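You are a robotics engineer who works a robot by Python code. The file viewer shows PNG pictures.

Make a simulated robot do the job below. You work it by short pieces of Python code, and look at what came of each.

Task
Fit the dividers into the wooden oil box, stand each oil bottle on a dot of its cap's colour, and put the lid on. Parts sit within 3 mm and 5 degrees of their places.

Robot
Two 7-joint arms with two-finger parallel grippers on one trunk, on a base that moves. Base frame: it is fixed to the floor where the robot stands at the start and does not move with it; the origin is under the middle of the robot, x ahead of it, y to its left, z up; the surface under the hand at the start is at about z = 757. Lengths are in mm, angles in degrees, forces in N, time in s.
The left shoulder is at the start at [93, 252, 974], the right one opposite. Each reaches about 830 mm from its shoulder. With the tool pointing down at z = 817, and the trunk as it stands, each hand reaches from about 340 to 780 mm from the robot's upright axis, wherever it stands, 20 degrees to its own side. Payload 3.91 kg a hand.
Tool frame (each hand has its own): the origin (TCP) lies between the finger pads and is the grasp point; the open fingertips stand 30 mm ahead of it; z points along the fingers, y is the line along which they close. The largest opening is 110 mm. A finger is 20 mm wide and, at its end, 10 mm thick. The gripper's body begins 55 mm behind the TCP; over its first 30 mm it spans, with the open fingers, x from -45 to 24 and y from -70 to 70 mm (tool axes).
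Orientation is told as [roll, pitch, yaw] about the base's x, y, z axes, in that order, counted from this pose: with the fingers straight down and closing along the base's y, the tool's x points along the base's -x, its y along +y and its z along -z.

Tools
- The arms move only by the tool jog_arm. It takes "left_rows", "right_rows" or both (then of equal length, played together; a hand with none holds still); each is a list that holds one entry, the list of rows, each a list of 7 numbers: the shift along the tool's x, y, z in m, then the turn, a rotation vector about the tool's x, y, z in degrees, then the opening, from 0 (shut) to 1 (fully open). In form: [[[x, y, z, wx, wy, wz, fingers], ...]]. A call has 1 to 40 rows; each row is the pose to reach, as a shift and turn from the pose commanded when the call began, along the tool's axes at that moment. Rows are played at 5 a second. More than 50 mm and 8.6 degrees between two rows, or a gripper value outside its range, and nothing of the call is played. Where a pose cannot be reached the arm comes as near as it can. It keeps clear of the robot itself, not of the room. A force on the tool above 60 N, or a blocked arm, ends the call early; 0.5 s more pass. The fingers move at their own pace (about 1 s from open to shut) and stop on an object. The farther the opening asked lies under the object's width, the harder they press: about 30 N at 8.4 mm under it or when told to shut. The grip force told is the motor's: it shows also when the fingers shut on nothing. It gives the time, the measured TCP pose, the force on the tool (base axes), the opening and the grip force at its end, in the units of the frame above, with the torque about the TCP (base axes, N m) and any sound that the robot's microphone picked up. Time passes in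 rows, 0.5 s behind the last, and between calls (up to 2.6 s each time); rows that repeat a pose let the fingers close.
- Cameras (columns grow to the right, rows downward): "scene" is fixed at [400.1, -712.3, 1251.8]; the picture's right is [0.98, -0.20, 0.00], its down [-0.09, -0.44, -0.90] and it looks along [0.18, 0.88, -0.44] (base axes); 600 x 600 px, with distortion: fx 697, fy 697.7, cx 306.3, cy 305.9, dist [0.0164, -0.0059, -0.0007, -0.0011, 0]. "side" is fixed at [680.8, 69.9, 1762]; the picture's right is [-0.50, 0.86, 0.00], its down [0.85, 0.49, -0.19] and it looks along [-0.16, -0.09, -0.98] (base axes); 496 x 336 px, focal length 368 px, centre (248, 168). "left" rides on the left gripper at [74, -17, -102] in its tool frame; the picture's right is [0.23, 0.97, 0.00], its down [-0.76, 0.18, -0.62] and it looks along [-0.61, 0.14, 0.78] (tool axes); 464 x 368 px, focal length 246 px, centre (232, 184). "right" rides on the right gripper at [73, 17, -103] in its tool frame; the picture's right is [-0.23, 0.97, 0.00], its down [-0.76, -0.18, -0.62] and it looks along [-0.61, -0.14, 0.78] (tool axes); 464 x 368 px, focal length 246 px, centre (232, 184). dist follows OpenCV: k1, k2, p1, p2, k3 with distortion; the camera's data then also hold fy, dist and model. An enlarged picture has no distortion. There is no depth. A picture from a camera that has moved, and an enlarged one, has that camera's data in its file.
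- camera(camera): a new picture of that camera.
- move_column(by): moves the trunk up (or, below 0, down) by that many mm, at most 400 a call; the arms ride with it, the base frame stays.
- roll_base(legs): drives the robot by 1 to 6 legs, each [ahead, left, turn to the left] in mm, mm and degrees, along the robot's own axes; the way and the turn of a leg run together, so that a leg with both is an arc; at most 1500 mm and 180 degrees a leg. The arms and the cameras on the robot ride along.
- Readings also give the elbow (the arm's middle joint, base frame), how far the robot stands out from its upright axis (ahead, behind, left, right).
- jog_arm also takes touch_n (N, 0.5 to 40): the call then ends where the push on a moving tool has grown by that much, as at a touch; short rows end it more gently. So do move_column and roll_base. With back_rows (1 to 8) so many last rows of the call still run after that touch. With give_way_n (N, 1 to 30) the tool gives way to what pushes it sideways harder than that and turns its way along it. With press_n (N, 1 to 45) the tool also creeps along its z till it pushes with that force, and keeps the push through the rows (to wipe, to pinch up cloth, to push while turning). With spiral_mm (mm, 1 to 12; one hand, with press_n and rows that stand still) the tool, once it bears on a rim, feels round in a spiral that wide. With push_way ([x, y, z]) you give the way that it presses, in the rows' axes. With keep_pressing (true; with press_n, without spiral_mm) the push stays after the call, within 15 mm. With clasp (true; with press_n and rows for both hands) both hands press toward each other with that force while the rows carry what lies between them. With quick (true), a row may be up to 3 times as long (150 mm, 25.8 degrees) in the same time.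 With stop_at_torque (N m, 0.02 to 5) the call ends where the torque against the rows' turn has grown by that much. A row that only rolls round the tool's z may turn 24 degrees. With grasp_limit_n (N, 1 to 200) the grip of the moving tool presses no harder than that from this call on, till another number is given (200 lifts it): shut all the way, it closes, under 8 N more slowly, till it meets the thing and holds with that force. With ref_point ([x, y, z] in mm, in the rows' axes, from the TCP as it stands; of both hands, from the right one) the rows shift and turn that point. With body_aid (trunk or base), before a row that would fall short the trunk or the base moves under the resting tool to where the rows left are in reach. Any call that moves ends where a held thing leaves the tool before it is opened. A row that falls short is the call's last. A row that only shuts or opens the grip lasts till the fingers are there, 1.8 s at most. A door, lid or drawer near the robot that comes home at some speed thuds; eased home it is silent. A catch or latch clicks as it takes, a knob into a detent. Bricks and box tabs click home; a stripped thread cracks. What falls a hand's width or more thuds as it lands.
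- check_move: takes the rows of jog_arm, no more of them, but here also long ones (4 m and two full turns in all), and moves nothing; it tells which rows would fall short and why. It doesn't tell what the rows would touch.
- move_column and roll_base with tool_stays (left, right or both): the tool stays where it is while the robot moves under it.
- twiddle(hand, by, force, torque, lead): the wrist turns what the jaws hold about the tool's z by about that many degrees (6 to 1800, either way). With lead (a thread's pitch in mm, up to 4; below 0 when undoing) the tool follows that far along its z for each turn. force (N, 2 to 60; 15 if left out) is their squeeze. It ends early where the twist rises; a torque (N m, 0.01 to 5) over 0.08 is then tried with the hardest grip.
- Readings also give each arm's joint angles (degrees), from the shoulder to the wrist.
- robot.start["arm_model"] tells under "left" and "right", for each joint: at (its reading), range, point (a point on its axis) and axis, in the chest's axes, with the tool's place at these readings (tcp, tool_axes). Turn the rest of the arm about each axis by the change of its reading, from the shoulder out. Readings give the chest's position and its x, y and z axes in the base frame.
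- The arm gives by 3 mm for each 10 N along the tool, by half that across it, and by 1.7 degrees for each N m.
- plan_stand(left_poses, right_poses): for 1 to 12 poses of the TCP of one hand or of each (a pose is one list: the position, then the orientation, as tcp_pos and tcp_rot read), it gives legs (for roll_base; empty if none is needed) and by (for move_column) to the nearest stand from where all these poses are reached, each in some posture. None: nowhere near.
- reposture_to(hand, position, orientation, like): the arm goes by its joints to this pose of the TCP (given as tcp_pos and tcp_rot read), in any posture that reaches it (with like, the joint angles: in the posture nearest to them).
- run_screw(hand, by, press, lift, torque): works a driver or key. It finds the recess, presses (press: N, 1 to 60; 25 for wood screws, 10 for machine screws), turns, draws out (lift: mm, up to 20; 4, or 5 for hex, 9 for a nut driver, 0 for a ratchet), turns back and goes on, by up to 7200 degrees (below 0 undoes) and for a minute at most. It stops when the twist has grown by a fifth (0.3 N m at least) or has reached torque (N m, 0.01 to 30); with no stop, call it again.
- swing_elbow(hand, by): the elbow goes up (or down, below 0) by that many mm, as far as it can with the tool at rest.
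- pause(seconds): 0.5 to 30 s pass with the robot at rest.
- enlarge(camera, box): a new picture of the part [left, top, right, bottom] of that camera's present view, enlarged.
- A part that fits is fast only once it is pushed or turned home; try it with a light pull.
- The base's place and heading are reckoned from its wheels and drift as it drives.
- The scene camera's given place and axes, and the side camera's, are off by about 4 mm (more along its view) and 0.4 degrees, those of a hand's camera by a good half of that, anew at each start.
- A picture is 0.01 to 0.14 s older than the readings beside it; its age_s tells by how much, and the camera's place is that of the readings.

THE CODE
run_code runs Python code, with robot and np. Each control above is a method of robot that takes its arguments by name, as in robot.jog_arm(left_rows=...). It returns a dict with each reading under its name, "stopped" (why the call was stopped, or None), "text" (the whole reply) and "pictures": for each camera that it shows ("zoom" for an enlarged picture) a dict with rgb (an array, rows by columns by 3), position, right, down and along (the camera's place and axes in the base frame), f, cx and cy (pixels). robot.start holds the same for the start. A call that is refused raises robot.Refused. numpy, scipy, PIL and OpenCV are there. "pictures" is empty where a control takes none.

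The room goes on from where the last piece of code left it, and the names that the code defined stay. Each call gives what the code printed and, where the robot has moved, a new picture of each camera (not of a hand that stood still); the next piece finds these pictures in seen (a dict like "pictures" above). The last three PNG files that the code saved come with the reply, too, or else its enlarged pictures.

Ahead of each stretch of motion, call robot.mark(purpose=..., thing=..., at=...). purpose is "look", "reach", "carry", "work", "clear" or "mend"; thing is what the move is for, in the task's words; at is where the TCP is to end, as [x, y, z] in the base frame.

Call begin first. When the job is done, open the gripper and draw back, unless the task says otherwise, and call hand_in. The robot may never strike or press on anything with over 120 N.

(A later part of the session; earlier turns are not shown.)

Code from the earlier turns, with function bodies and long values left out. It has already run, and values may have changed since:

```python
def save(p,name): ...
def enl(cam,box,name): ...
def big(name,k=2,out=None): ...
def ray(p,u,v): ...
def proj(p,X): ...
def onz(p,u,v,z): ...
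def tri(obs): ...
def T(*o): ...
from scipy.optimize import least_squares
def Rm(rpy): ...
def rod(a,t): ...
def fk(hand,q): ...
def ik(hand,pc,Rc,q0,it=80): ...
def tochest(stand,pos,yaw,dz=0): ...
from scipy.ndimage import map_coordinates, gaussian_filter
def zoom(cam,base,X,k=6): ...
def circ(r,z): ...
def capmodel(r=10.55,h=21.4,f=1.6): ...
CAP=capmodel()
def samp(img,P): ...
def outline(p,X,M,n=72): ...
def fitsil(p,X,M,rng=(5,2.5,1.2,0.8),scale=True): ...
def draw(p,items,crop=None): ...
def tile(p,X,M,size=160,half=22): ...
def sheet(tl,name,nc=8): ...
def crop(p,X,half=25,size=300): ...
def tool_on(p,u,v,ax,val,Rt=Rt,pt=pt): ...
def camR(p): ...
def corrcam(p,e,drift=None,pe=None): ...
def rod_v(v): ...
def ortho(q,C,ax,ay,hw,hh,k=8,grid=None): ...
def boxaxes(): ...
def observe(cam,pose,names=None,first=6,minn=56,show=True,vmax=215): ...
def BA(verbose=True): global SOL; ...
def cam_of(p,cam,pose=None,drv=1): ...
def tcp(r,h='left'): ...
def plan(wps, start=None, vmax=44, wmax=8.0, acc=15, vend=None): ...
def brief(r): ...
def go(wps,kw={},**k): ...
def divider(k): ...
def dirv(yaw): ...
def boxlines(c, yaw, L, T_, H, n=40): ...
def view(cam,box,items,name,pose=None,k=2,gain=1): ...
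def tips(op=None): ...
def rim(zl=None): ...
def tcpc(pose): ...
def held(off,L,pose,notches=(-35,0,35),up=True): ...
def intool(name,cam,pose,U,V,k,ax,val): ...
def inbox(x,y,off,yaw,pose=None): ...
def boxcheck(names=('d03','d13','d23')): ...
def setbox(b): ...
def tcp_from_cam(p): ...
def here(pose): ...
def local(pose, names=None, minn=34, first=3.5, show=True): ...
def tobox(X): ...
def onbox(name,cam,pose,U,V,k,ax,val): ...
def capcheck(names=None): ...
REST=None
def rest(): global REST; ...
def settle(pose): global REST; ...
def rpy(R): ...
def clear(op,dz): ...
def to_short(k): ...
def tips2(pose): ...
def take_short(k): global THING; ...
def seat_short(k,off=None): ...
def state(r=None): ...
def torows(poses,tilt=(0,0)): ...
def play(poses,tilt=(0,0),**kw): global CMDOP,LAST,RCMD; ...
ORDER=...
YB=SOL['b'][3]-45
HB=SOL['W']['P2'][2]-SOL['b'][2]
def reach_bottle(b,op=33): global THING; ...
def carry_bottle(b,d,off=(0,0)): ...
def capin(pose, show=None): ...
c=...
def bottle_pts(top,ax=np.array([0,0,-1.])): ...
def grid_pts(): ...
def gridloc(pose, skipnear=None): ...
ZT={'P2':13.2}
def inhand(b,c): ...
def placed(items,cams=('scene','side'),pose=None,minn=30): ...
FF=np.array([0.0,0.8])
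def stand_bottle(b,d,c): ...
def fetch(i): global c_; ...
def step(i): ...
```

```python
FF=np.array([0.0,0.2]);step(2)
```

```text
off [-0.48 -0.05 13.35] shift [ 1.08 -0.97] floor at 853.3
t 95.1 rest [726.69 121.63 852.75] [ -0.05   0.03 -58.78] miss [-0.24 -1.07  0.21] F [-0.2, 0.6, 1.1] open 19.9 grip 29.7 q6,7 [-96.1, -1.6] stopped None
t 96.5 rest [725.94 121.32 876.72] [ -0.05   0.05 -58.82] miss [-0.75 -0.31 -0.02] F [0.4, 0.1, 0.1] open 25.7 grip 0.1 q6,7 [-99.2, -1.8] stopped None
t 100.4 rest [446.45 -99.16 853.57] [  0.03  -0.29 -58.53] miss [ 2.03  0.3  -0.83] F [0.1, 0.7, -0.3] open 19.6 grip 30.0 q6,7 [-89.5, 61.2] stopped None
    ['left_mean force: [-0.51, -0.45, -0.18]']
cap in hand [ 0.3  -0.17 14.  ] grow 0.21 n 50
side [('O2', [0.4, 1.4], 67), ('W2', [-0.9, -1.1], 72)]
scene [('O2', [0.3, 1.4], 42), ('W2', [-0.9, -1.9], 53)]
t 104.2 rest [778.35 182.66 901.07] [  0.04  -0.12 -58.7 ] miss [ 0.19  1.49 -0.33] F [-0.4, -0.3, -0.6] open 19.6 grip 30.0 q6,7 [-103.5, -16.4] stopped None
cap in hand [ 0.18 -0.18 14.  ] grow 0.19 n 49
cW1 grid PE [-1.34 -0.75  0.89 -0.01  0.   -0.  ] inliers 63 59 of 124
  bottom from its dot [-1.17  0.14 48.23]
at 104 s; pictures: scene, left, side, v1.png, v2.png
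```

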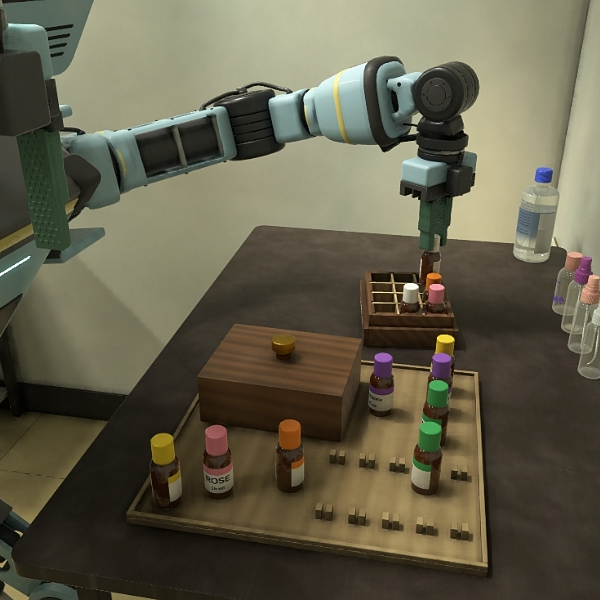

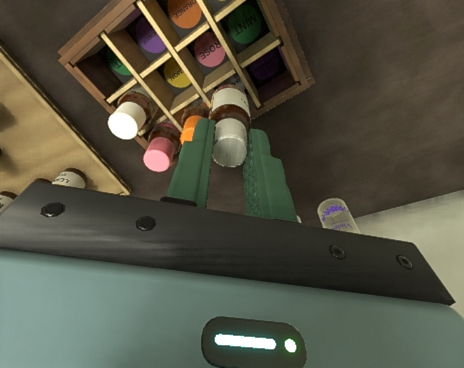

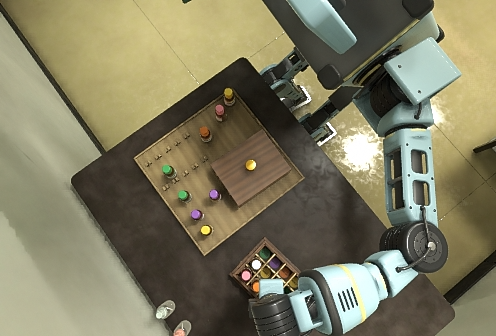

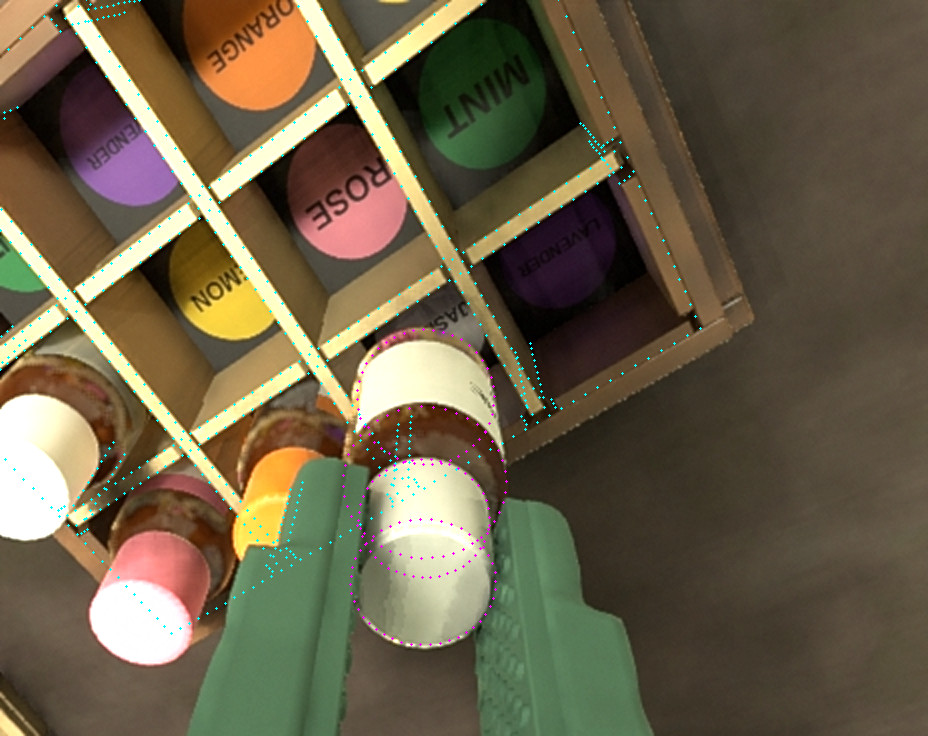

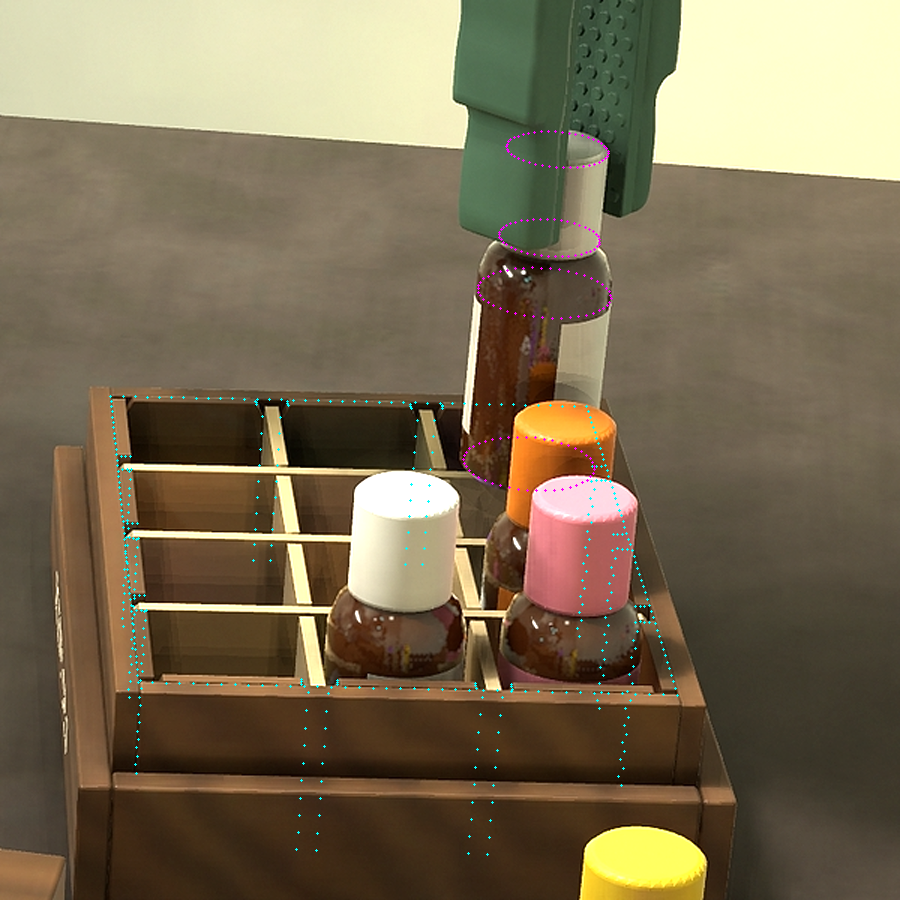

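```python
FF=np.array([0.3,0.5]);step(3)
```

```text
off [ 0.61 -0.18 13.34] shift [ 1.61 -0.16] floor at 853.3
t 107.1 rest [778.52 180.74 852.51] [  0.03  -0.08 -58.67] miss [-0.1  -1.01 -0.02] F [1.4, -0.1, -0.1] open 19.6 grip 29.8 q6,7 [-97.4, -16.0] stopped stopped in row 10 (left hand): the force on the tool changed by as much as was asked; the commanded pose now lies on the row's line, as far along as the tool got
t 108.5 rest [780.21 180.49 878.63] [  0.11  -0.07 -58.7 ] miss [ 1.69 -0.25  2.12] F [0.1, -0.4, 0.4] open 25.6 grip 0.0 q6,7 [-100.5, -16.4] stopped None
t 111.8 rest [715.26 -27.67 854.42] [ -0.24   0.24 -58.61] miss [-2.1   1.42  0.01] F [0.1, -1.5, 0.2] open 19.5 grip 30.0 q6,7 [-97.3, 9.3] stopped None
    ['left_mean force: [-0.21, 0.29, -0.03]']
cap in hand [-2.19 -0.05 14.  ] grow 0.11 n 47
side [('W2', [-1.0, -1.2], 40), ('W1', [-0.4, -0.8], 72)]
scene [('W2', None), ('W1', None)]
t 114.5 rest [734.45 157.14 900.43] [ -0.1    0.12 -58.66] miss [ 0.08 -0.69 -0.97] F [0.0, 0.1, -1.0] open 19.5 grip 29.8 q6,7 [-103.5, -6.6] stopped None
cap in hand [-2.04  0.1  14.  ] grow -0.04 n 47
cY2 grid PE [ 0.06  0.28  0.08  0.   -0.    0.03] inliers 46 47 of 93
  bottom from its dot [-0.03 -0.15 46.36]
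at 114 s; pictures: scene, left, side, v1.png, v2.png
```

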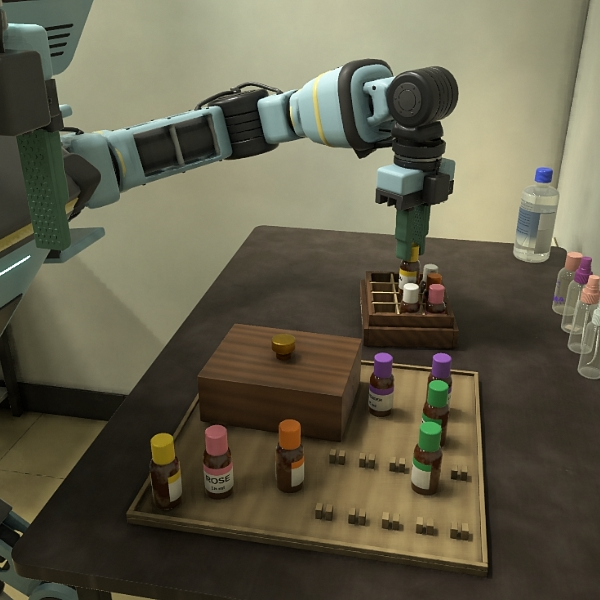

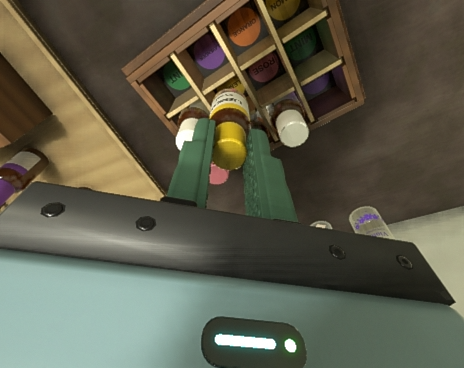

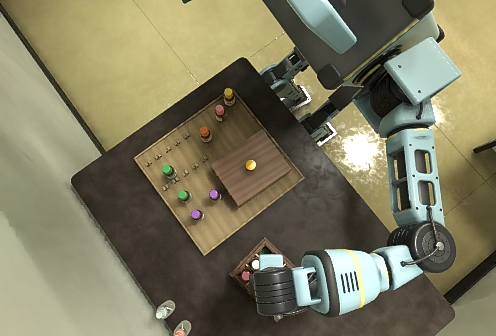

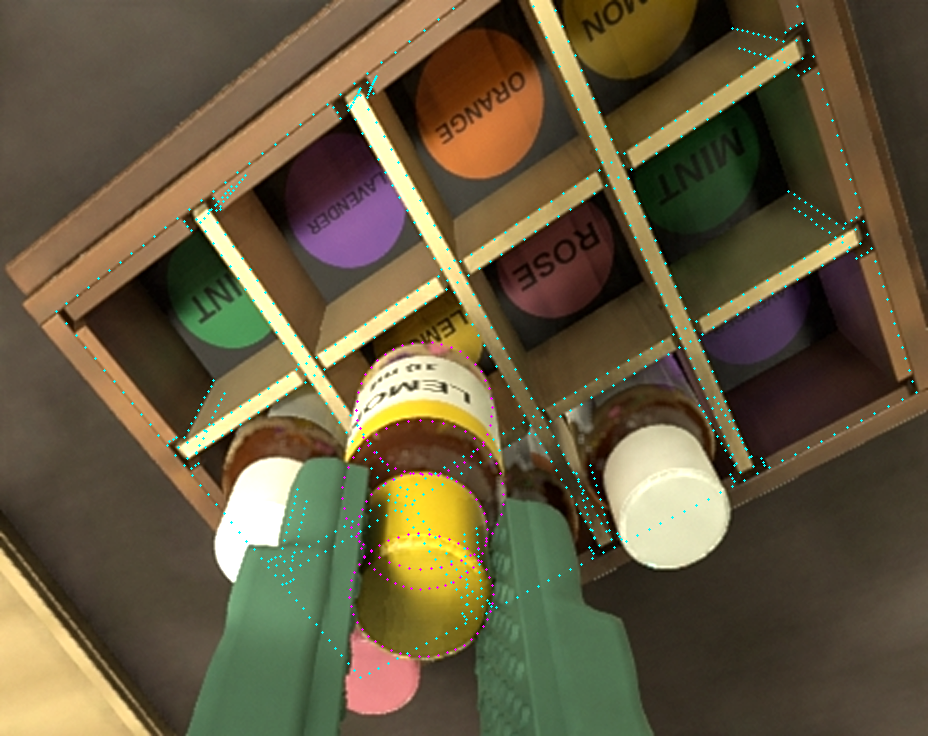

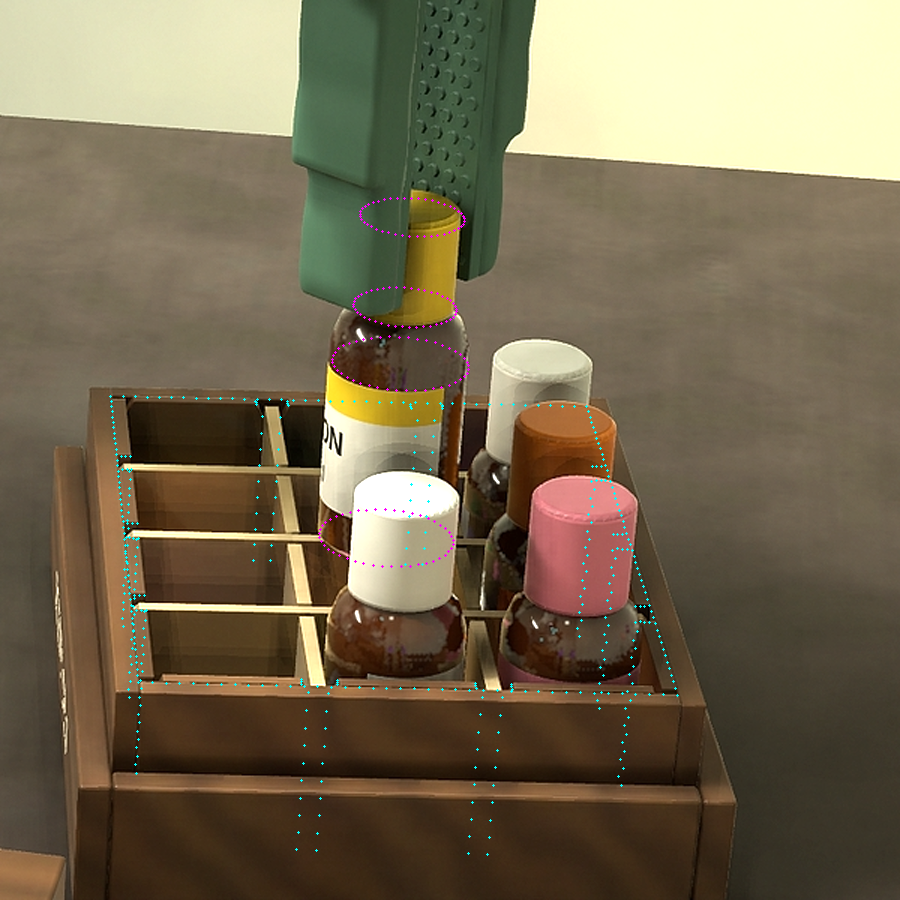

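```python
FF=np.array([0.4,0.7]);step(4)
```

```text
off [-1.88  0.1  13.75] shift [0.43 0.83] floor at 853.7
t 116.8 rest [736.15 157.86 853.64] [ -0.18   0.08 -58.58] miss [ 1.21 -0.4   0.69] F [1.2, 0.1, 0.7] open 19.5 grip 30.0 q6,7 [-98.0, -6.4] stopped None
t 118.4 rest [734.46 157.29 877.21] [ -0.14   0.04 -58.65] miss [-1.68 -0.57 -0.43] F [-1.0, -0.8, -0.4] open 25.4 grip 0.0 q6,7 [-101.2, -6.5] stopped None
t 121.8 rest [ 671.46 -123.33  853.76] [  0.29   0.1  -58.55] miss [-0.09  1.75 -0.63] F [-0.6, 0.4, 1.5] open 19.4 grip 29.7 q6,7 [-96.7, 18.6] stopped None
    ['left_mean force: [0.02, -0.24, 0.23]']
cap in hand [-0.88  0.01 14.  ] grow -0.04 n 40
side [('W1', [-0.4, -0.8], 71), ('Y2', [-0.0, 0.4], 68)]
scene [('W1', None), ('Y2', [-0.2, 0.9], 45)]
t 124.8 rest [692.91 130.71 901.47] [  0.02   0.03 -58.66] miss [ 0.13 -0.15  0.08] F [-0.8, 0.2, -0.6] open 19.4 grip 29.7 q6,7 [-104.7, 3.0] stopped None
cap in hand [ 0.01 -0.34 14.  ] grow -0.13 n 44
cG2 grid PE [ 0.53 -0.73 -0.28 -0.   -0.   -0.  ] inliers 29 44 of 73
  bottom from its dot [-0.03 -0.26 47.37]
at 125 s; pictures: scene, left, side, v1.png, v2.png
```

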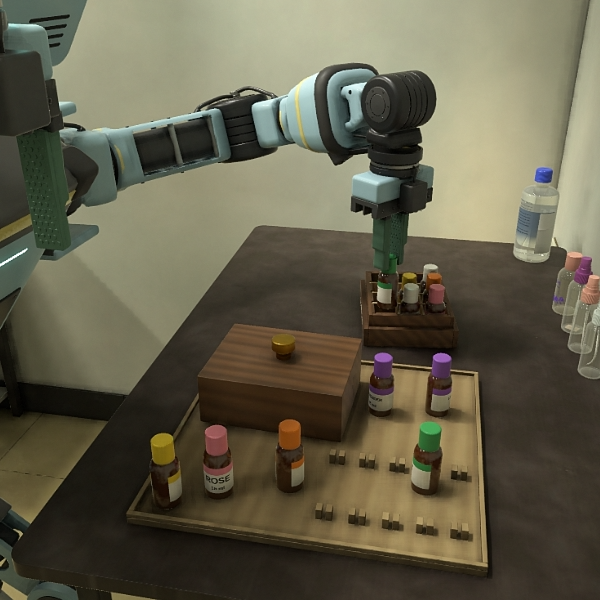

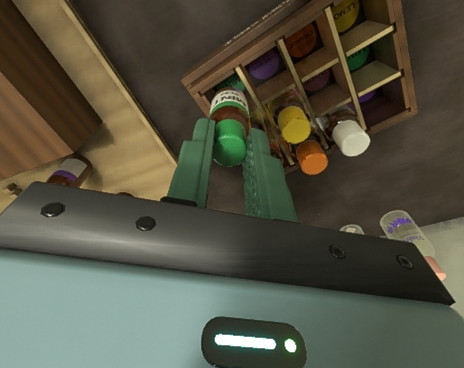

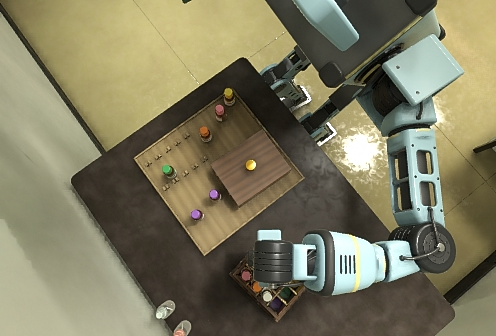

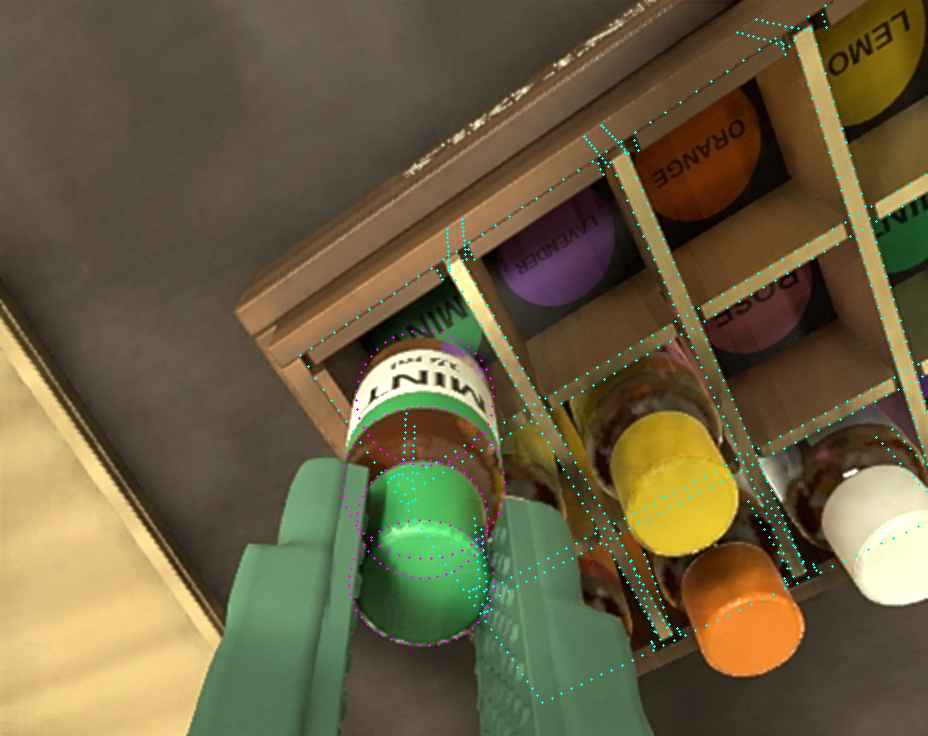

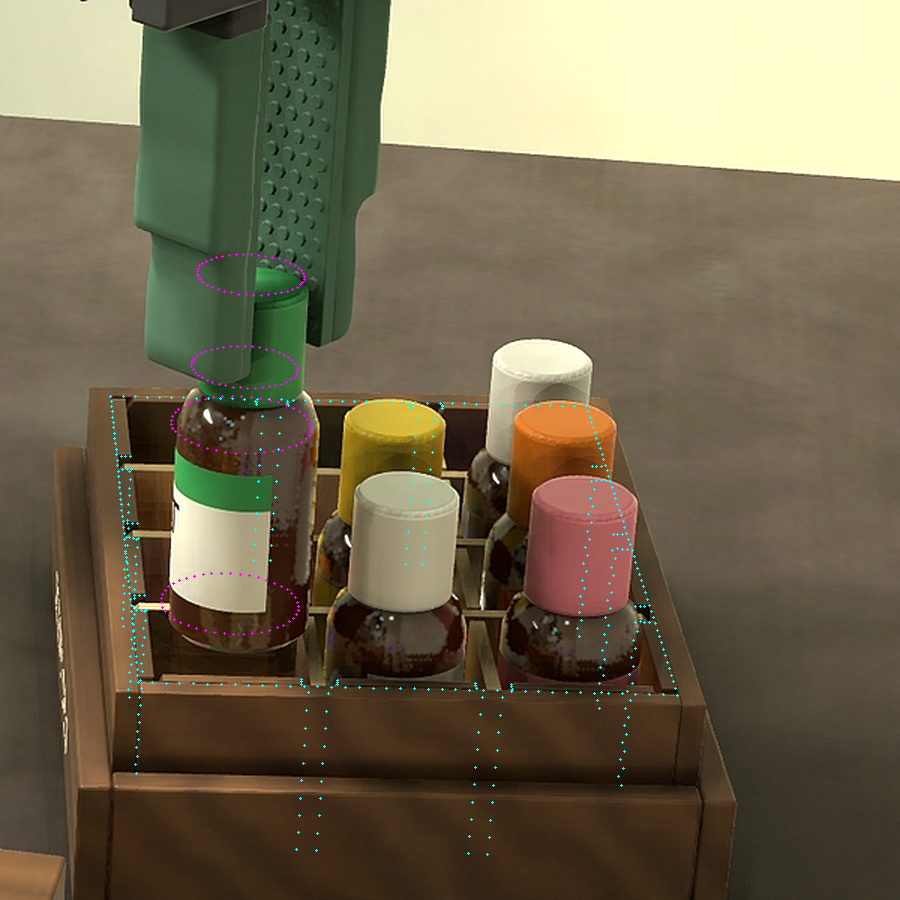

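```python
BODY=np.vstack([circ(14.15,1.3),circ(12.9,0),circ(14.15,42)])
def bottom(pose,X0,name='bt'):
    ob=[];tl=[]
    for cam in('scene','left'):
        ps=pose if cam=='left' else None
        q=cam_of(robot.camera(camera=cam)['pictures'][cam],cam,ps);p=zoom(cam,q,X0+[0,0,25],k=3.5 if cam=='left' else 6);pq=cam_of(p,cam,ps)
        r=fitsil(pq,X0,BODY,rng=(2.5,1.5,.8,.6));ob.append((pq,*r[1]));print(cam,r[0]-X0,round(r[2],2),r[3]);tl.append(tile(pq,r[0],BODY,size=600,half=36))
    sheet(tl,name,2);X,e=tri(ob);t,R=tcpc(pose);print('bottom in box',tobox(X),e,'in tool',R.T@(X-t));return X
t,R=tcpc('cG2');Xb=bottom('cG2',t+R@[-1.9,0,17+HB])
top=t+R@[-1.9,0,17]
view('scene',[360,240,430,325],[rim(),bottle_pts(top,R[:,2])],'v2',None,2,1.5)
view('left',[185,75,275,175],[bottle_pts(top,R[:,2])],'v1','cG2',2.5,1.3)
```

```text
scene [-0.34  0.27  0.39] 0.07 46
left [ 0.27 -0.4   0.38] 0.39 37
bottom in box [-33.34 -54.42  44.53] [0.3, 0.3] in tool [-2.   -0.28 91.28]
at 125 s; pictures: bt.png, v2.png, v1.png
```

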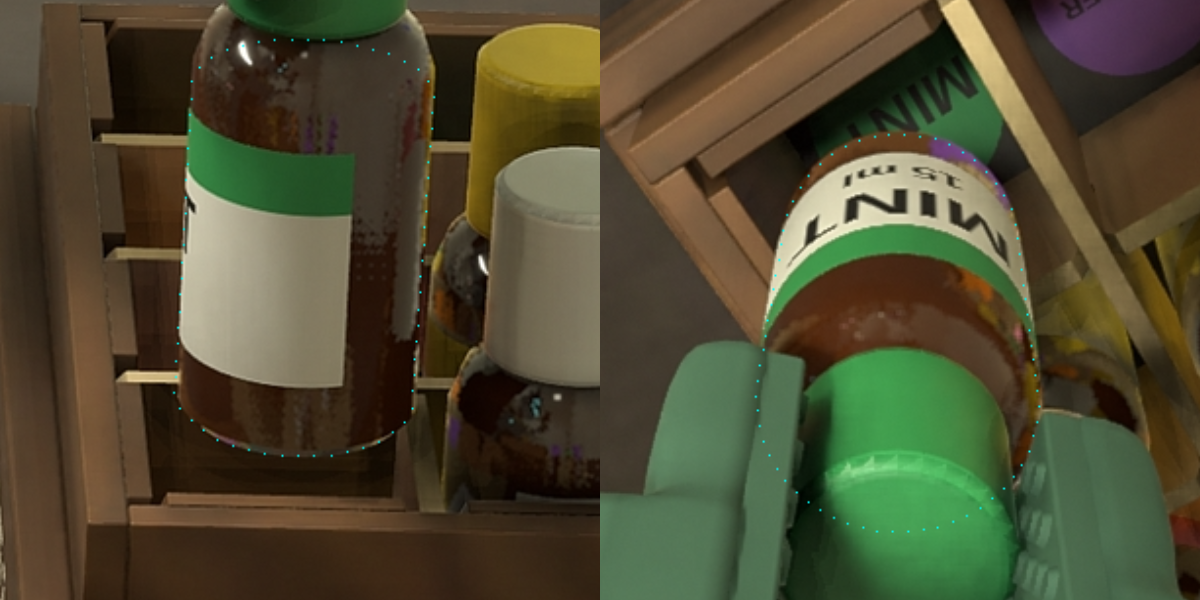

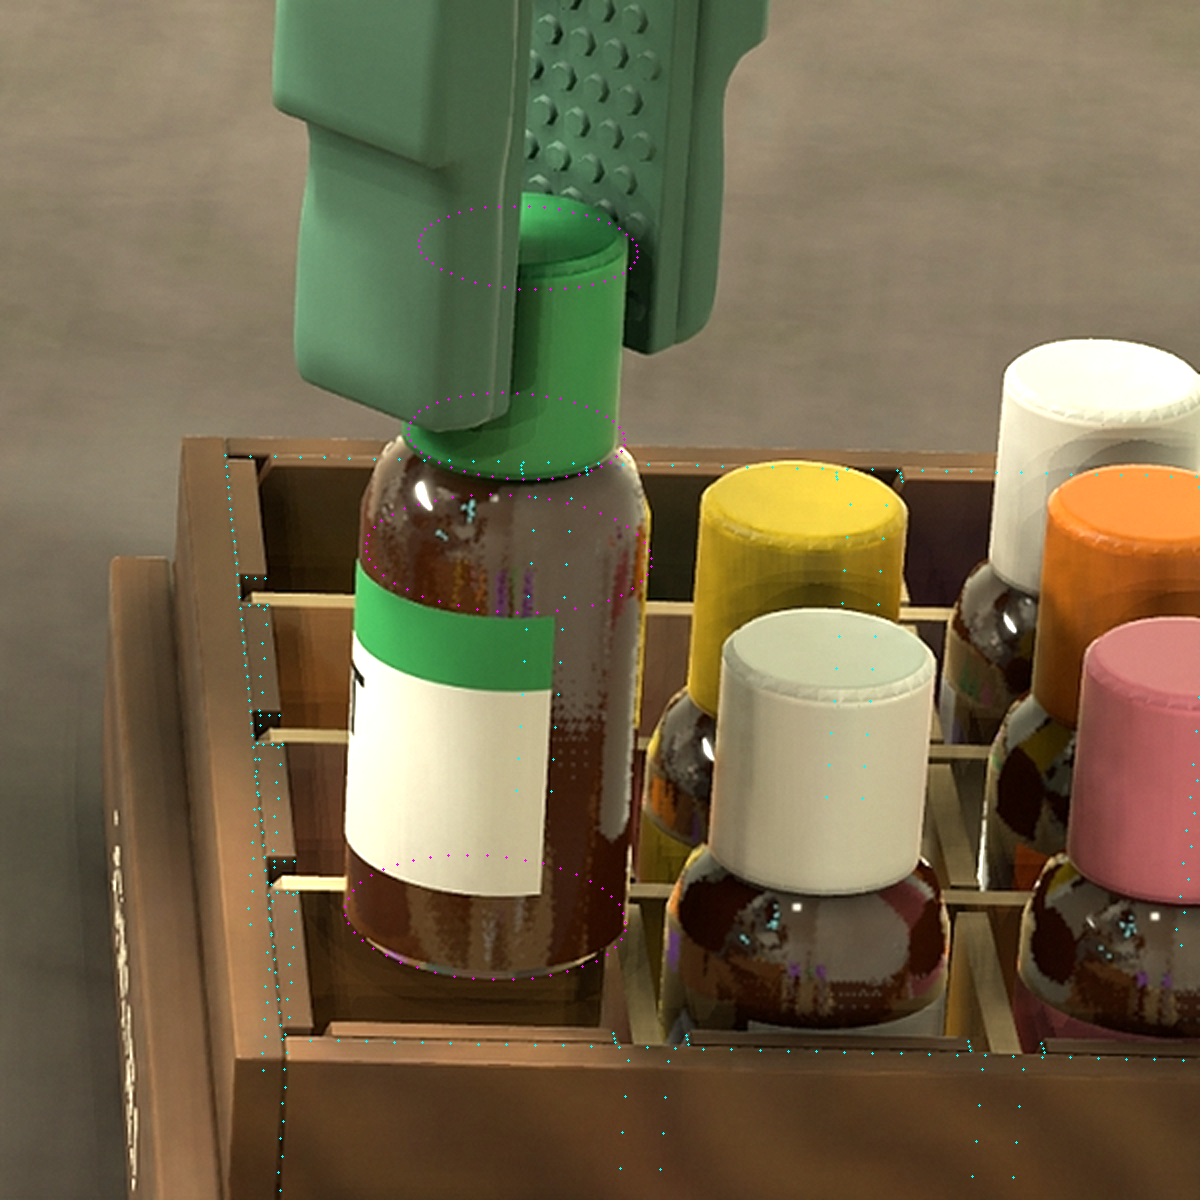

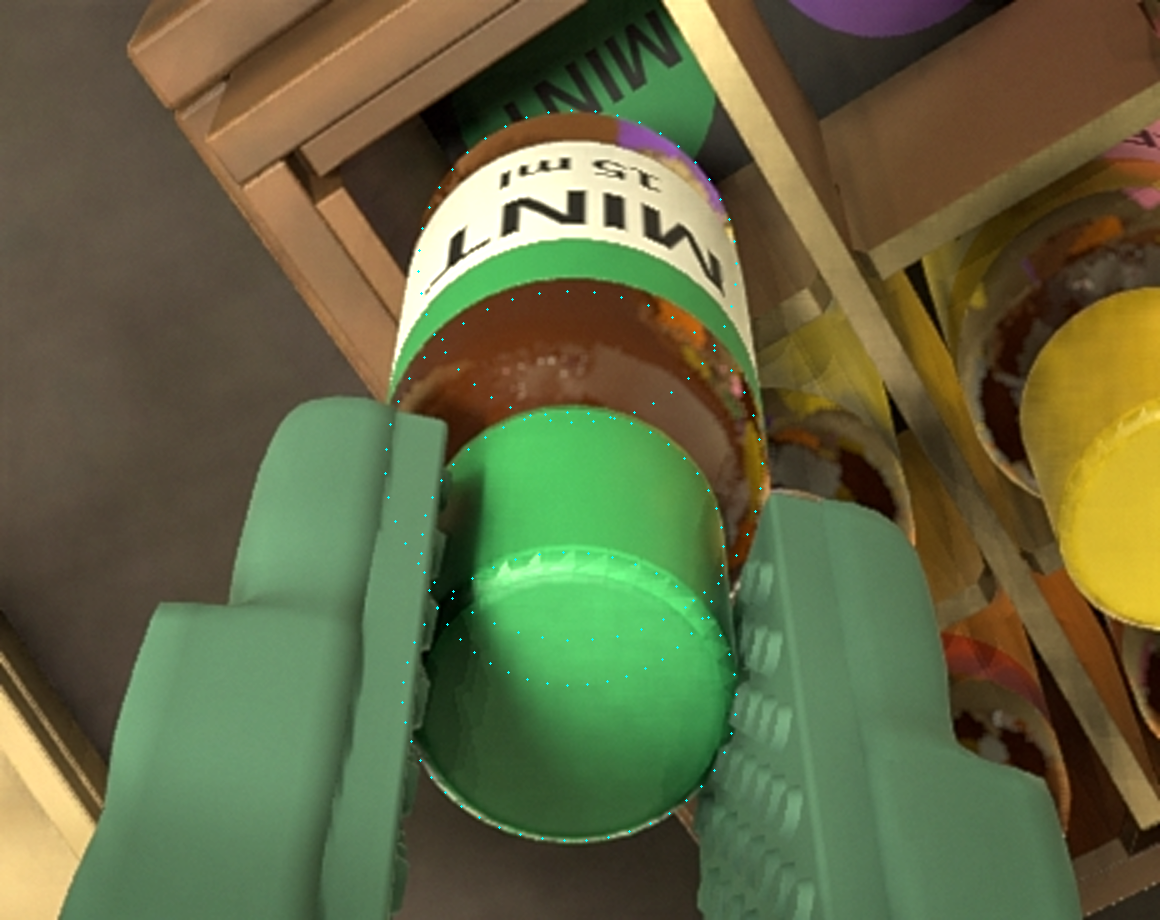

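```python
def measure(b,c):
    pose='c'+b;t,R=tcpc(pose);q=cam_of(robot.camera(camera='scene')['pictures']['scene'],'scene')
    f=lambda z:t+R@[c[0]+(14-z)*0.65,c[1],z]
    p=zoom('scene',q,f(14)-[0,0,30]);pq=cam_of(p,'scene');img=gaussian_filter(p['rgb'].astype(float),(.7,.7,0))
    # slide the bottle along the hand camera's ray till the cap's lower edge fits in the scene picture
    dv=(pq['position']-t);a0=np.arctan2(dv[1],dv[0]);an=a0+np.radians(np.linspace(-5,65,20));ring=np.c_[10.55*np.cos(an),10.55*np.sin(an),np.full(20,-21.4)]
    zs=np.arange(9,24,.1);sc=[]
    for z in zs:
        P=proj(pq,f(z)+ring);sc.append(np.median(samp(img,P-[0,2]).sum(1)-samp(img,P+[0,2]).sum(1)))
    z=zs[int(np.argmax(sc))];off=np.array([c[0]+(14-z)*.65,c[1],z]);print('  off by cap edge',off,'contrast',round(max(sc)));return off
print(measure('G2',c_))
def stand_bottle(b,d,off):
    pose='c'+b;settle(pose);C,bx,by=boxaxes();D=SOL['W'][d]+bx*FF[0]+by*FF[1]
    tg=D-Rm([0,0,YB])@np.array([off[0],off[1]*.7,0]);zs=D[2]+HB+off[2]-0.3;s=state()
    print('  off',off,'shift',tg[:2]-s[:2],'floor at',round(zs,1))
    gap=s[2]-zs-39.3
    P=[[tg[0],tg[1],z,YB,0] for z in [s[2]-.25*gap]+list(np.linspace(s[2]-.8*gap,zs-0.8,9))]
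    play(P,touch_n=4);return REST[0][2]<zs+2.0
def fetch(i):
    global c_,off_
    b,d=ORDER[i]
    if not reach_bottle(b): print('NO GRIP');return False
    ZT[b]=0.5*13.5+0.5*(REST[0][2]-SOL['W'][b][2]);c_=capin('g'+b)
    placed(ORDER[max(0,i-2):i],('side',))
    carry_bottle(b,d,inhand(b,c_)[:2]*[1,0]);c_=capin('c'+b);gridloc('c'+b);off_=measure(b,c_)
    t,R=tcpc('c'+b);top=t+R@off_;print('  bottom from its dot',tobox(top+R[:,2]*HB)-tobox(SOL['W'][d]))
    view('left',[130,0,350,190],[np.vstack([grid_pts(),rim()]),bottle_pts(top,R[:,2])],'v1','c'+b,2,1.3)
    view('scene',[355,215,480,345],[rim(),bottle_pts(top,R[:,2])],'v2',None,1.5,1.3)
    return True
def step(i):
    if stand_bottle(*ORDER[i],off_):
        clear(26,24)
        if i<11: fetch(i+1)
    else: print('NOT DOWN')
off_=np.array([-1.9,-0.28,16.3]);FF=np.array([0.2,0.5]);step(5)
```

```text
off by cap edge [-1.75 -0.34 16.7 ] contrast 82
[-1.75 -0.34 16.7 ]
  off [-1.9  -0.28 16.3 ] shift [-0.89  2.6 ] floor at 856.4
t 127.6 rest [691.96 133.11 856.08] [  0.05  -0.06 -58.64] miss [-0.59  0.54  0.49] F [0.0, -0.9, 0.1] open 19.4 grip 30.0 q6,7 [-99.5, 3.0] stopped stopped in row 10 (left hand): the force on the tool changed by as much as was asked; the commanded pose now lies on the row's line, as far along as the tool got
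t 129.1 rest [692.74 130.88 879.78] [  0.05   0.01 -58.79] miss [ 0.79 -2.23 -0.3 ] F [-0.5, -0.2, 0.4] open 25.5 grip 0.0 q6,7 [-102.7, 3.0] stopped None
t 132.1 rest [696.78 -69.21 855.69] [ -0.21  -0.19 -58.74] miss [0.03 1.63 1.3 ] F [0.4, -0.4, 0.6] open 19.4 grip 29.8 q6,7 [-98.3, 13.6] stopped None
    ['left_mean force: [0.28, -0.1, 0.36]']
cap in hand [-0.68 -0.19 14.  ] grow -0.21 n 50
side [('Y2', [-0.0, 0.4], 68), ('G2', [0.3, -0.1], 71)]
t 135.3 rest [786.05 216.5  900.64] [  0.05   0.14 -59.09] miss [ 0.43 -0.12 -0.75] F [0.1, 0.3, -0.6] open 19.4 grip 29.7 q6,7 [-107.0, -22.4] stopped None
cap in hand [-0.73  0.05 14.  ] grow -0.22 n 41
cV2 grid PE [-0.13  0.53  0.34 -0.01 -0.   -0.04] inliers 52 59 of 111
  off by cap edge [-2.29  0.05 16.4 ] contrast 108
  bottom from its dot [ 1.07 -0.24 44.19]
at 135 s; pictures: scene, left, side, v1.png, v2.png
```

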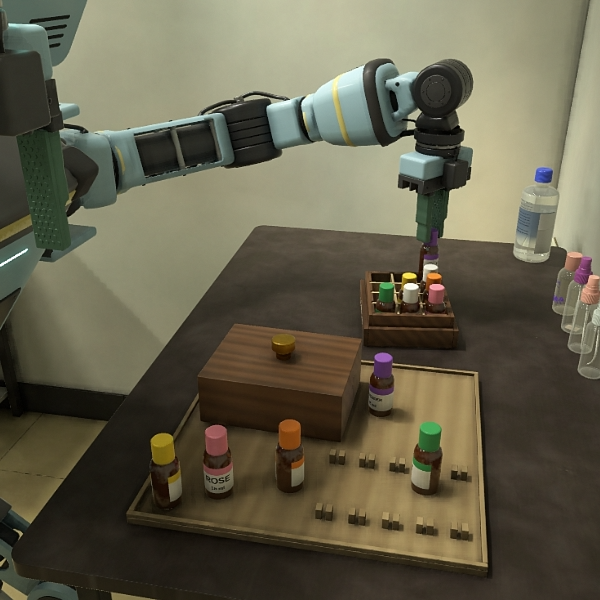

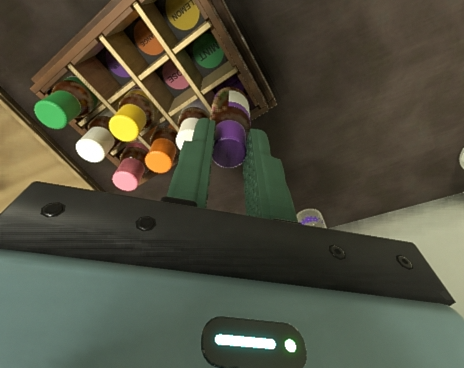

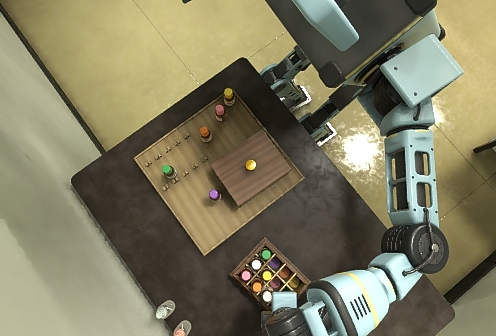

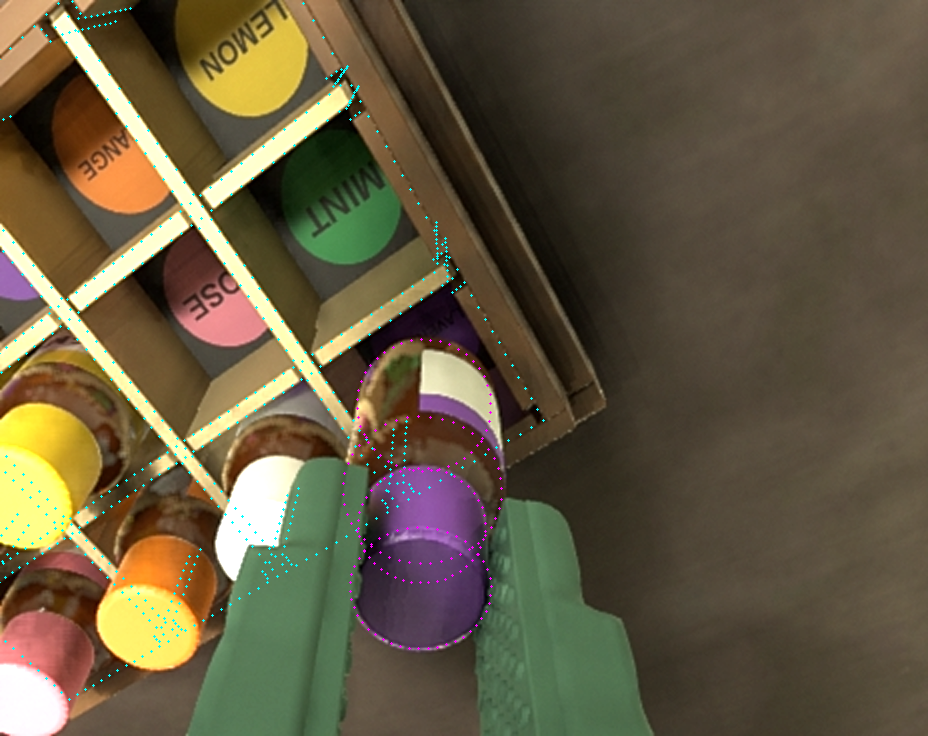

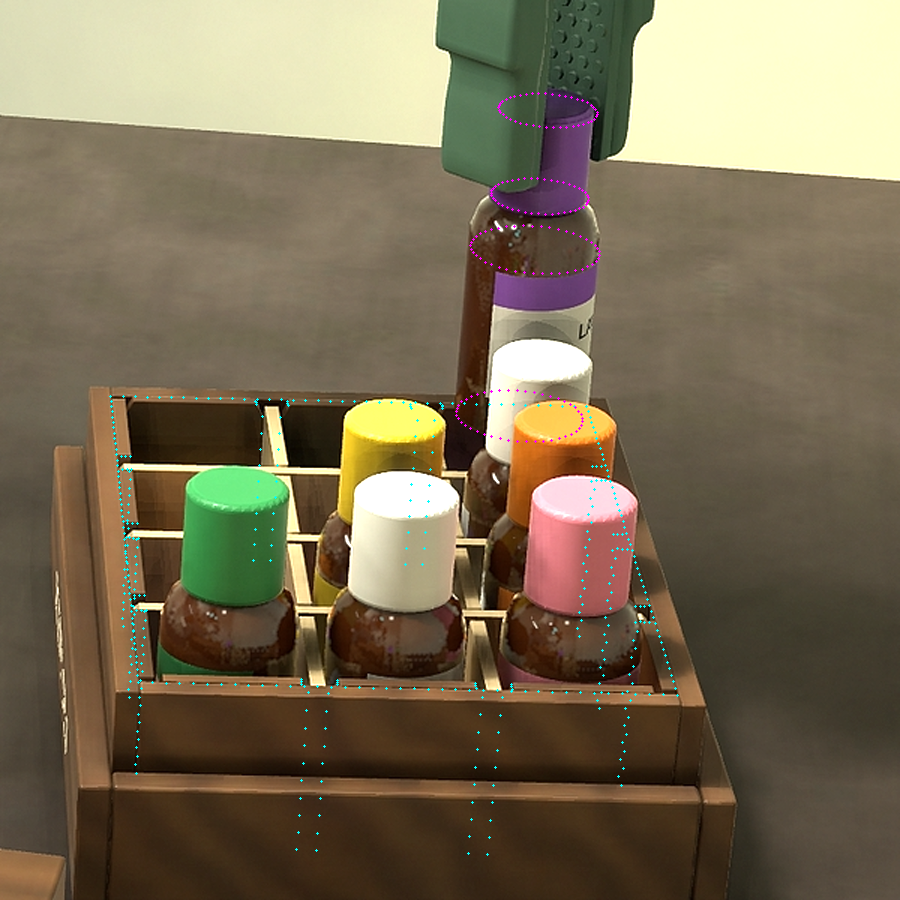

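```python
FF=np.array([0.3,0.6]);step(6)
```

```text
off [-2.29  0.05 16.4 ] shift [-0.59  1.23] floor at 856.5
t 137.7 rest [785.76 217.98 855.9 ] [  0.04   0.16 -59.14] miss [ 0.43 -0.28  0.21] F [0.0, 0.9, 0.5] open 19.4 grip 29.6 q6,7 [-101.7, -21.8] stopped None
t 139.0 rest [785.64 217.18 880.98] [  0.04   0.02 -58.57] miss [-0.12 -0.8   1.08] F [-0.7, 0.4, -0.3] open 25.4 grip 0.0 q6,7 [-104.9, -21.7] stopped None
t 143.5 rest [ 429.76 -160.21  853.41] [  0.2   -0.12 -58.73] miss [-0.27  0.5  -1.  ] F [0.0, 0.0, 0.7] open 19.5 grip 30.5 q6,7 [-95.2, 62.8] stopped None
    ['left_mean force: [-0.02, 0.02, 0.51]']
cap in hand [-1.19  0.11 14.  ] grow 0.01 n 49
side [('G2', [0.2, -0.2], 72), ('V2', [0.0, 0.4], 71)]
t 147.4 rest [743.17 190.7  901.91] [  0.06  -0.23 -58.83] miss [-0.21 -0.03  0.52] F [-0.4, -0.2, -0.9] open 19.5 grip 30.1 q6,7 [-103.5, -11.7] stopped None
cap in hand [-1.42  0.15 14.  ] grow -0.04 n 48
cP1 grid PE [ 0.02 -0.07 -0.    0.   -0.   -0.01] inliers 32 36 of 70
  off by cap edge [-1.49  0.15 14.1 ] contrast 129
  bottom from its dot [ 0.82 -0.77 47.42]
at 147 s; pictures: scene, left, side, v1.png, v2.png
```

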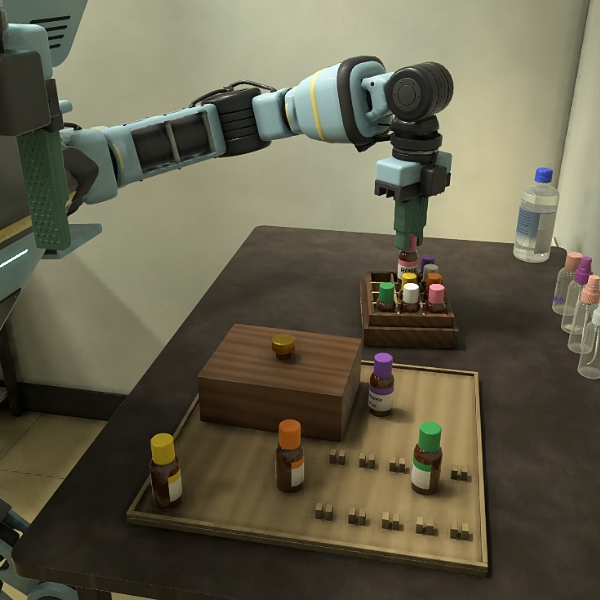

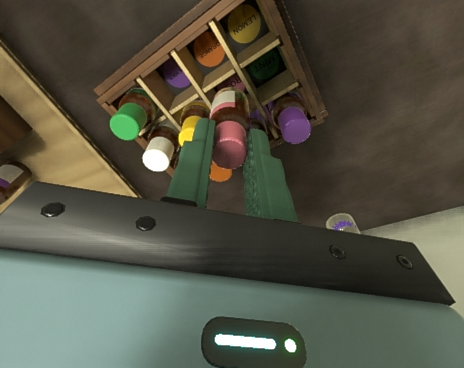

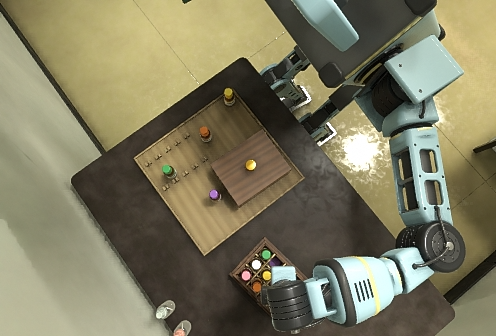

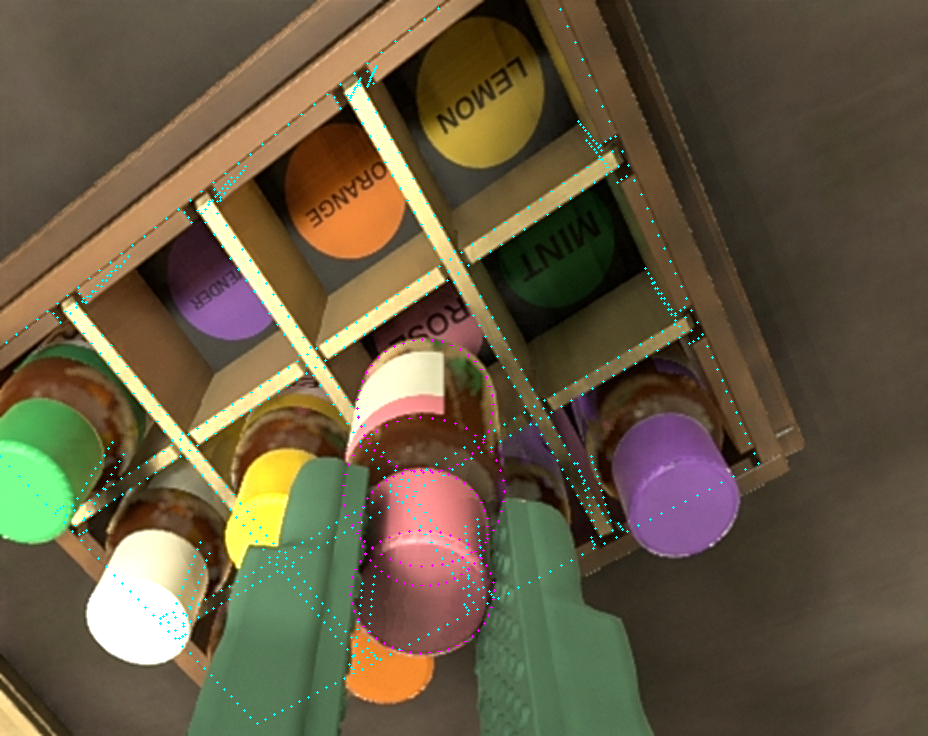

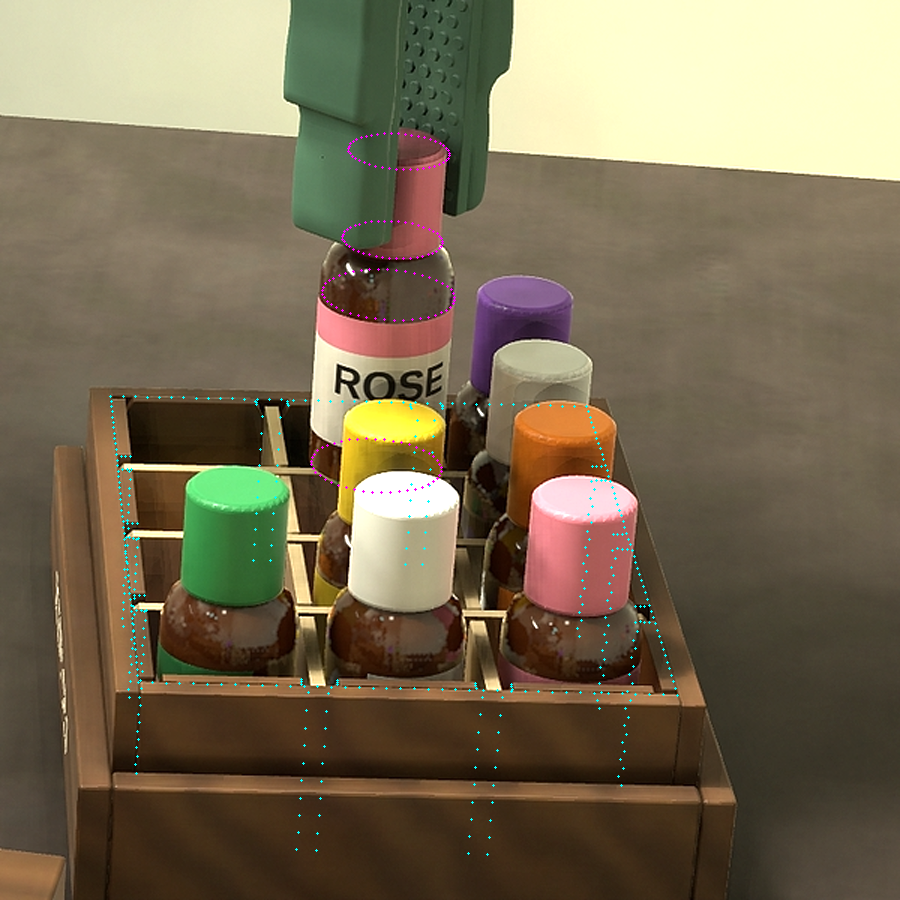

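```python
step(7)
```

```text
off [-1.49  0.15 14.1 ] shift [0.14 1.22] floor at 854.2
t 150.3 rest [741.61 190.15 853.62] [ -0.03  -0.17 -58.88] miss [-1.71 -1.71  0.22] F [0.1, -0.2, 1.0] open 19.5 grip 30.0 q6,7 [-97.7, -11.4] stopped stopped in row 10 (left hand): the force on the tool changed by as much as was asked; the commanded pose now lies on the row's line, as far along as the tool got
t 151.7 rest [743.77 191.67 878.08] [ -0.04  -0.15 -58.77] miss [2.16 1.52 0.46] F [-0.3, 0.3, 0.0] open 25.5 grip 0.0 q6,7 [-101.0, -11.6] stopped None
t 155.1 rest [629.97 -58.67 854.09] [  0.18  -0.03 -58.81] miss [-0.71 -1.24 -0.27] F [0.4, -0.3, 0.5] open 19.8 grip 29.6 q6,7 [-97.3, 26.3] stopped None
    ['left_mean force: [0.5, 0.16, -0.17]']
cap in hand [-0.88  0.31 14.  ] grow -0.09 n 53
side [('V2', [0.1, 0.4], 72), ('P1', [-0.6, 0.4], 67)]
t 158.0 rest [700.79 166.41 901.05] [  0.02   0.04 -58.88] miss [-0.26  1.44 -0.34] F [-0.3, -0.9, 0.0] open 19.8 grip 30.1 q6,7 [-103.2, -2.3] stopped None
cap in hand [-1.18  0.3  14.  ] grow 0.06 n 46
cV1 grid PE [ 0.62  0.14 -0.06  0.   -0.01 -0.01] inliers 18 18 of 36
  off by cap edge [-0.92  0.3  13.6 ] contrast 81
  bottom from its dot [ 0.38  1.69 46.99]
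at 158 s; pictures: scene, left, side, v1.png, v2.png
```

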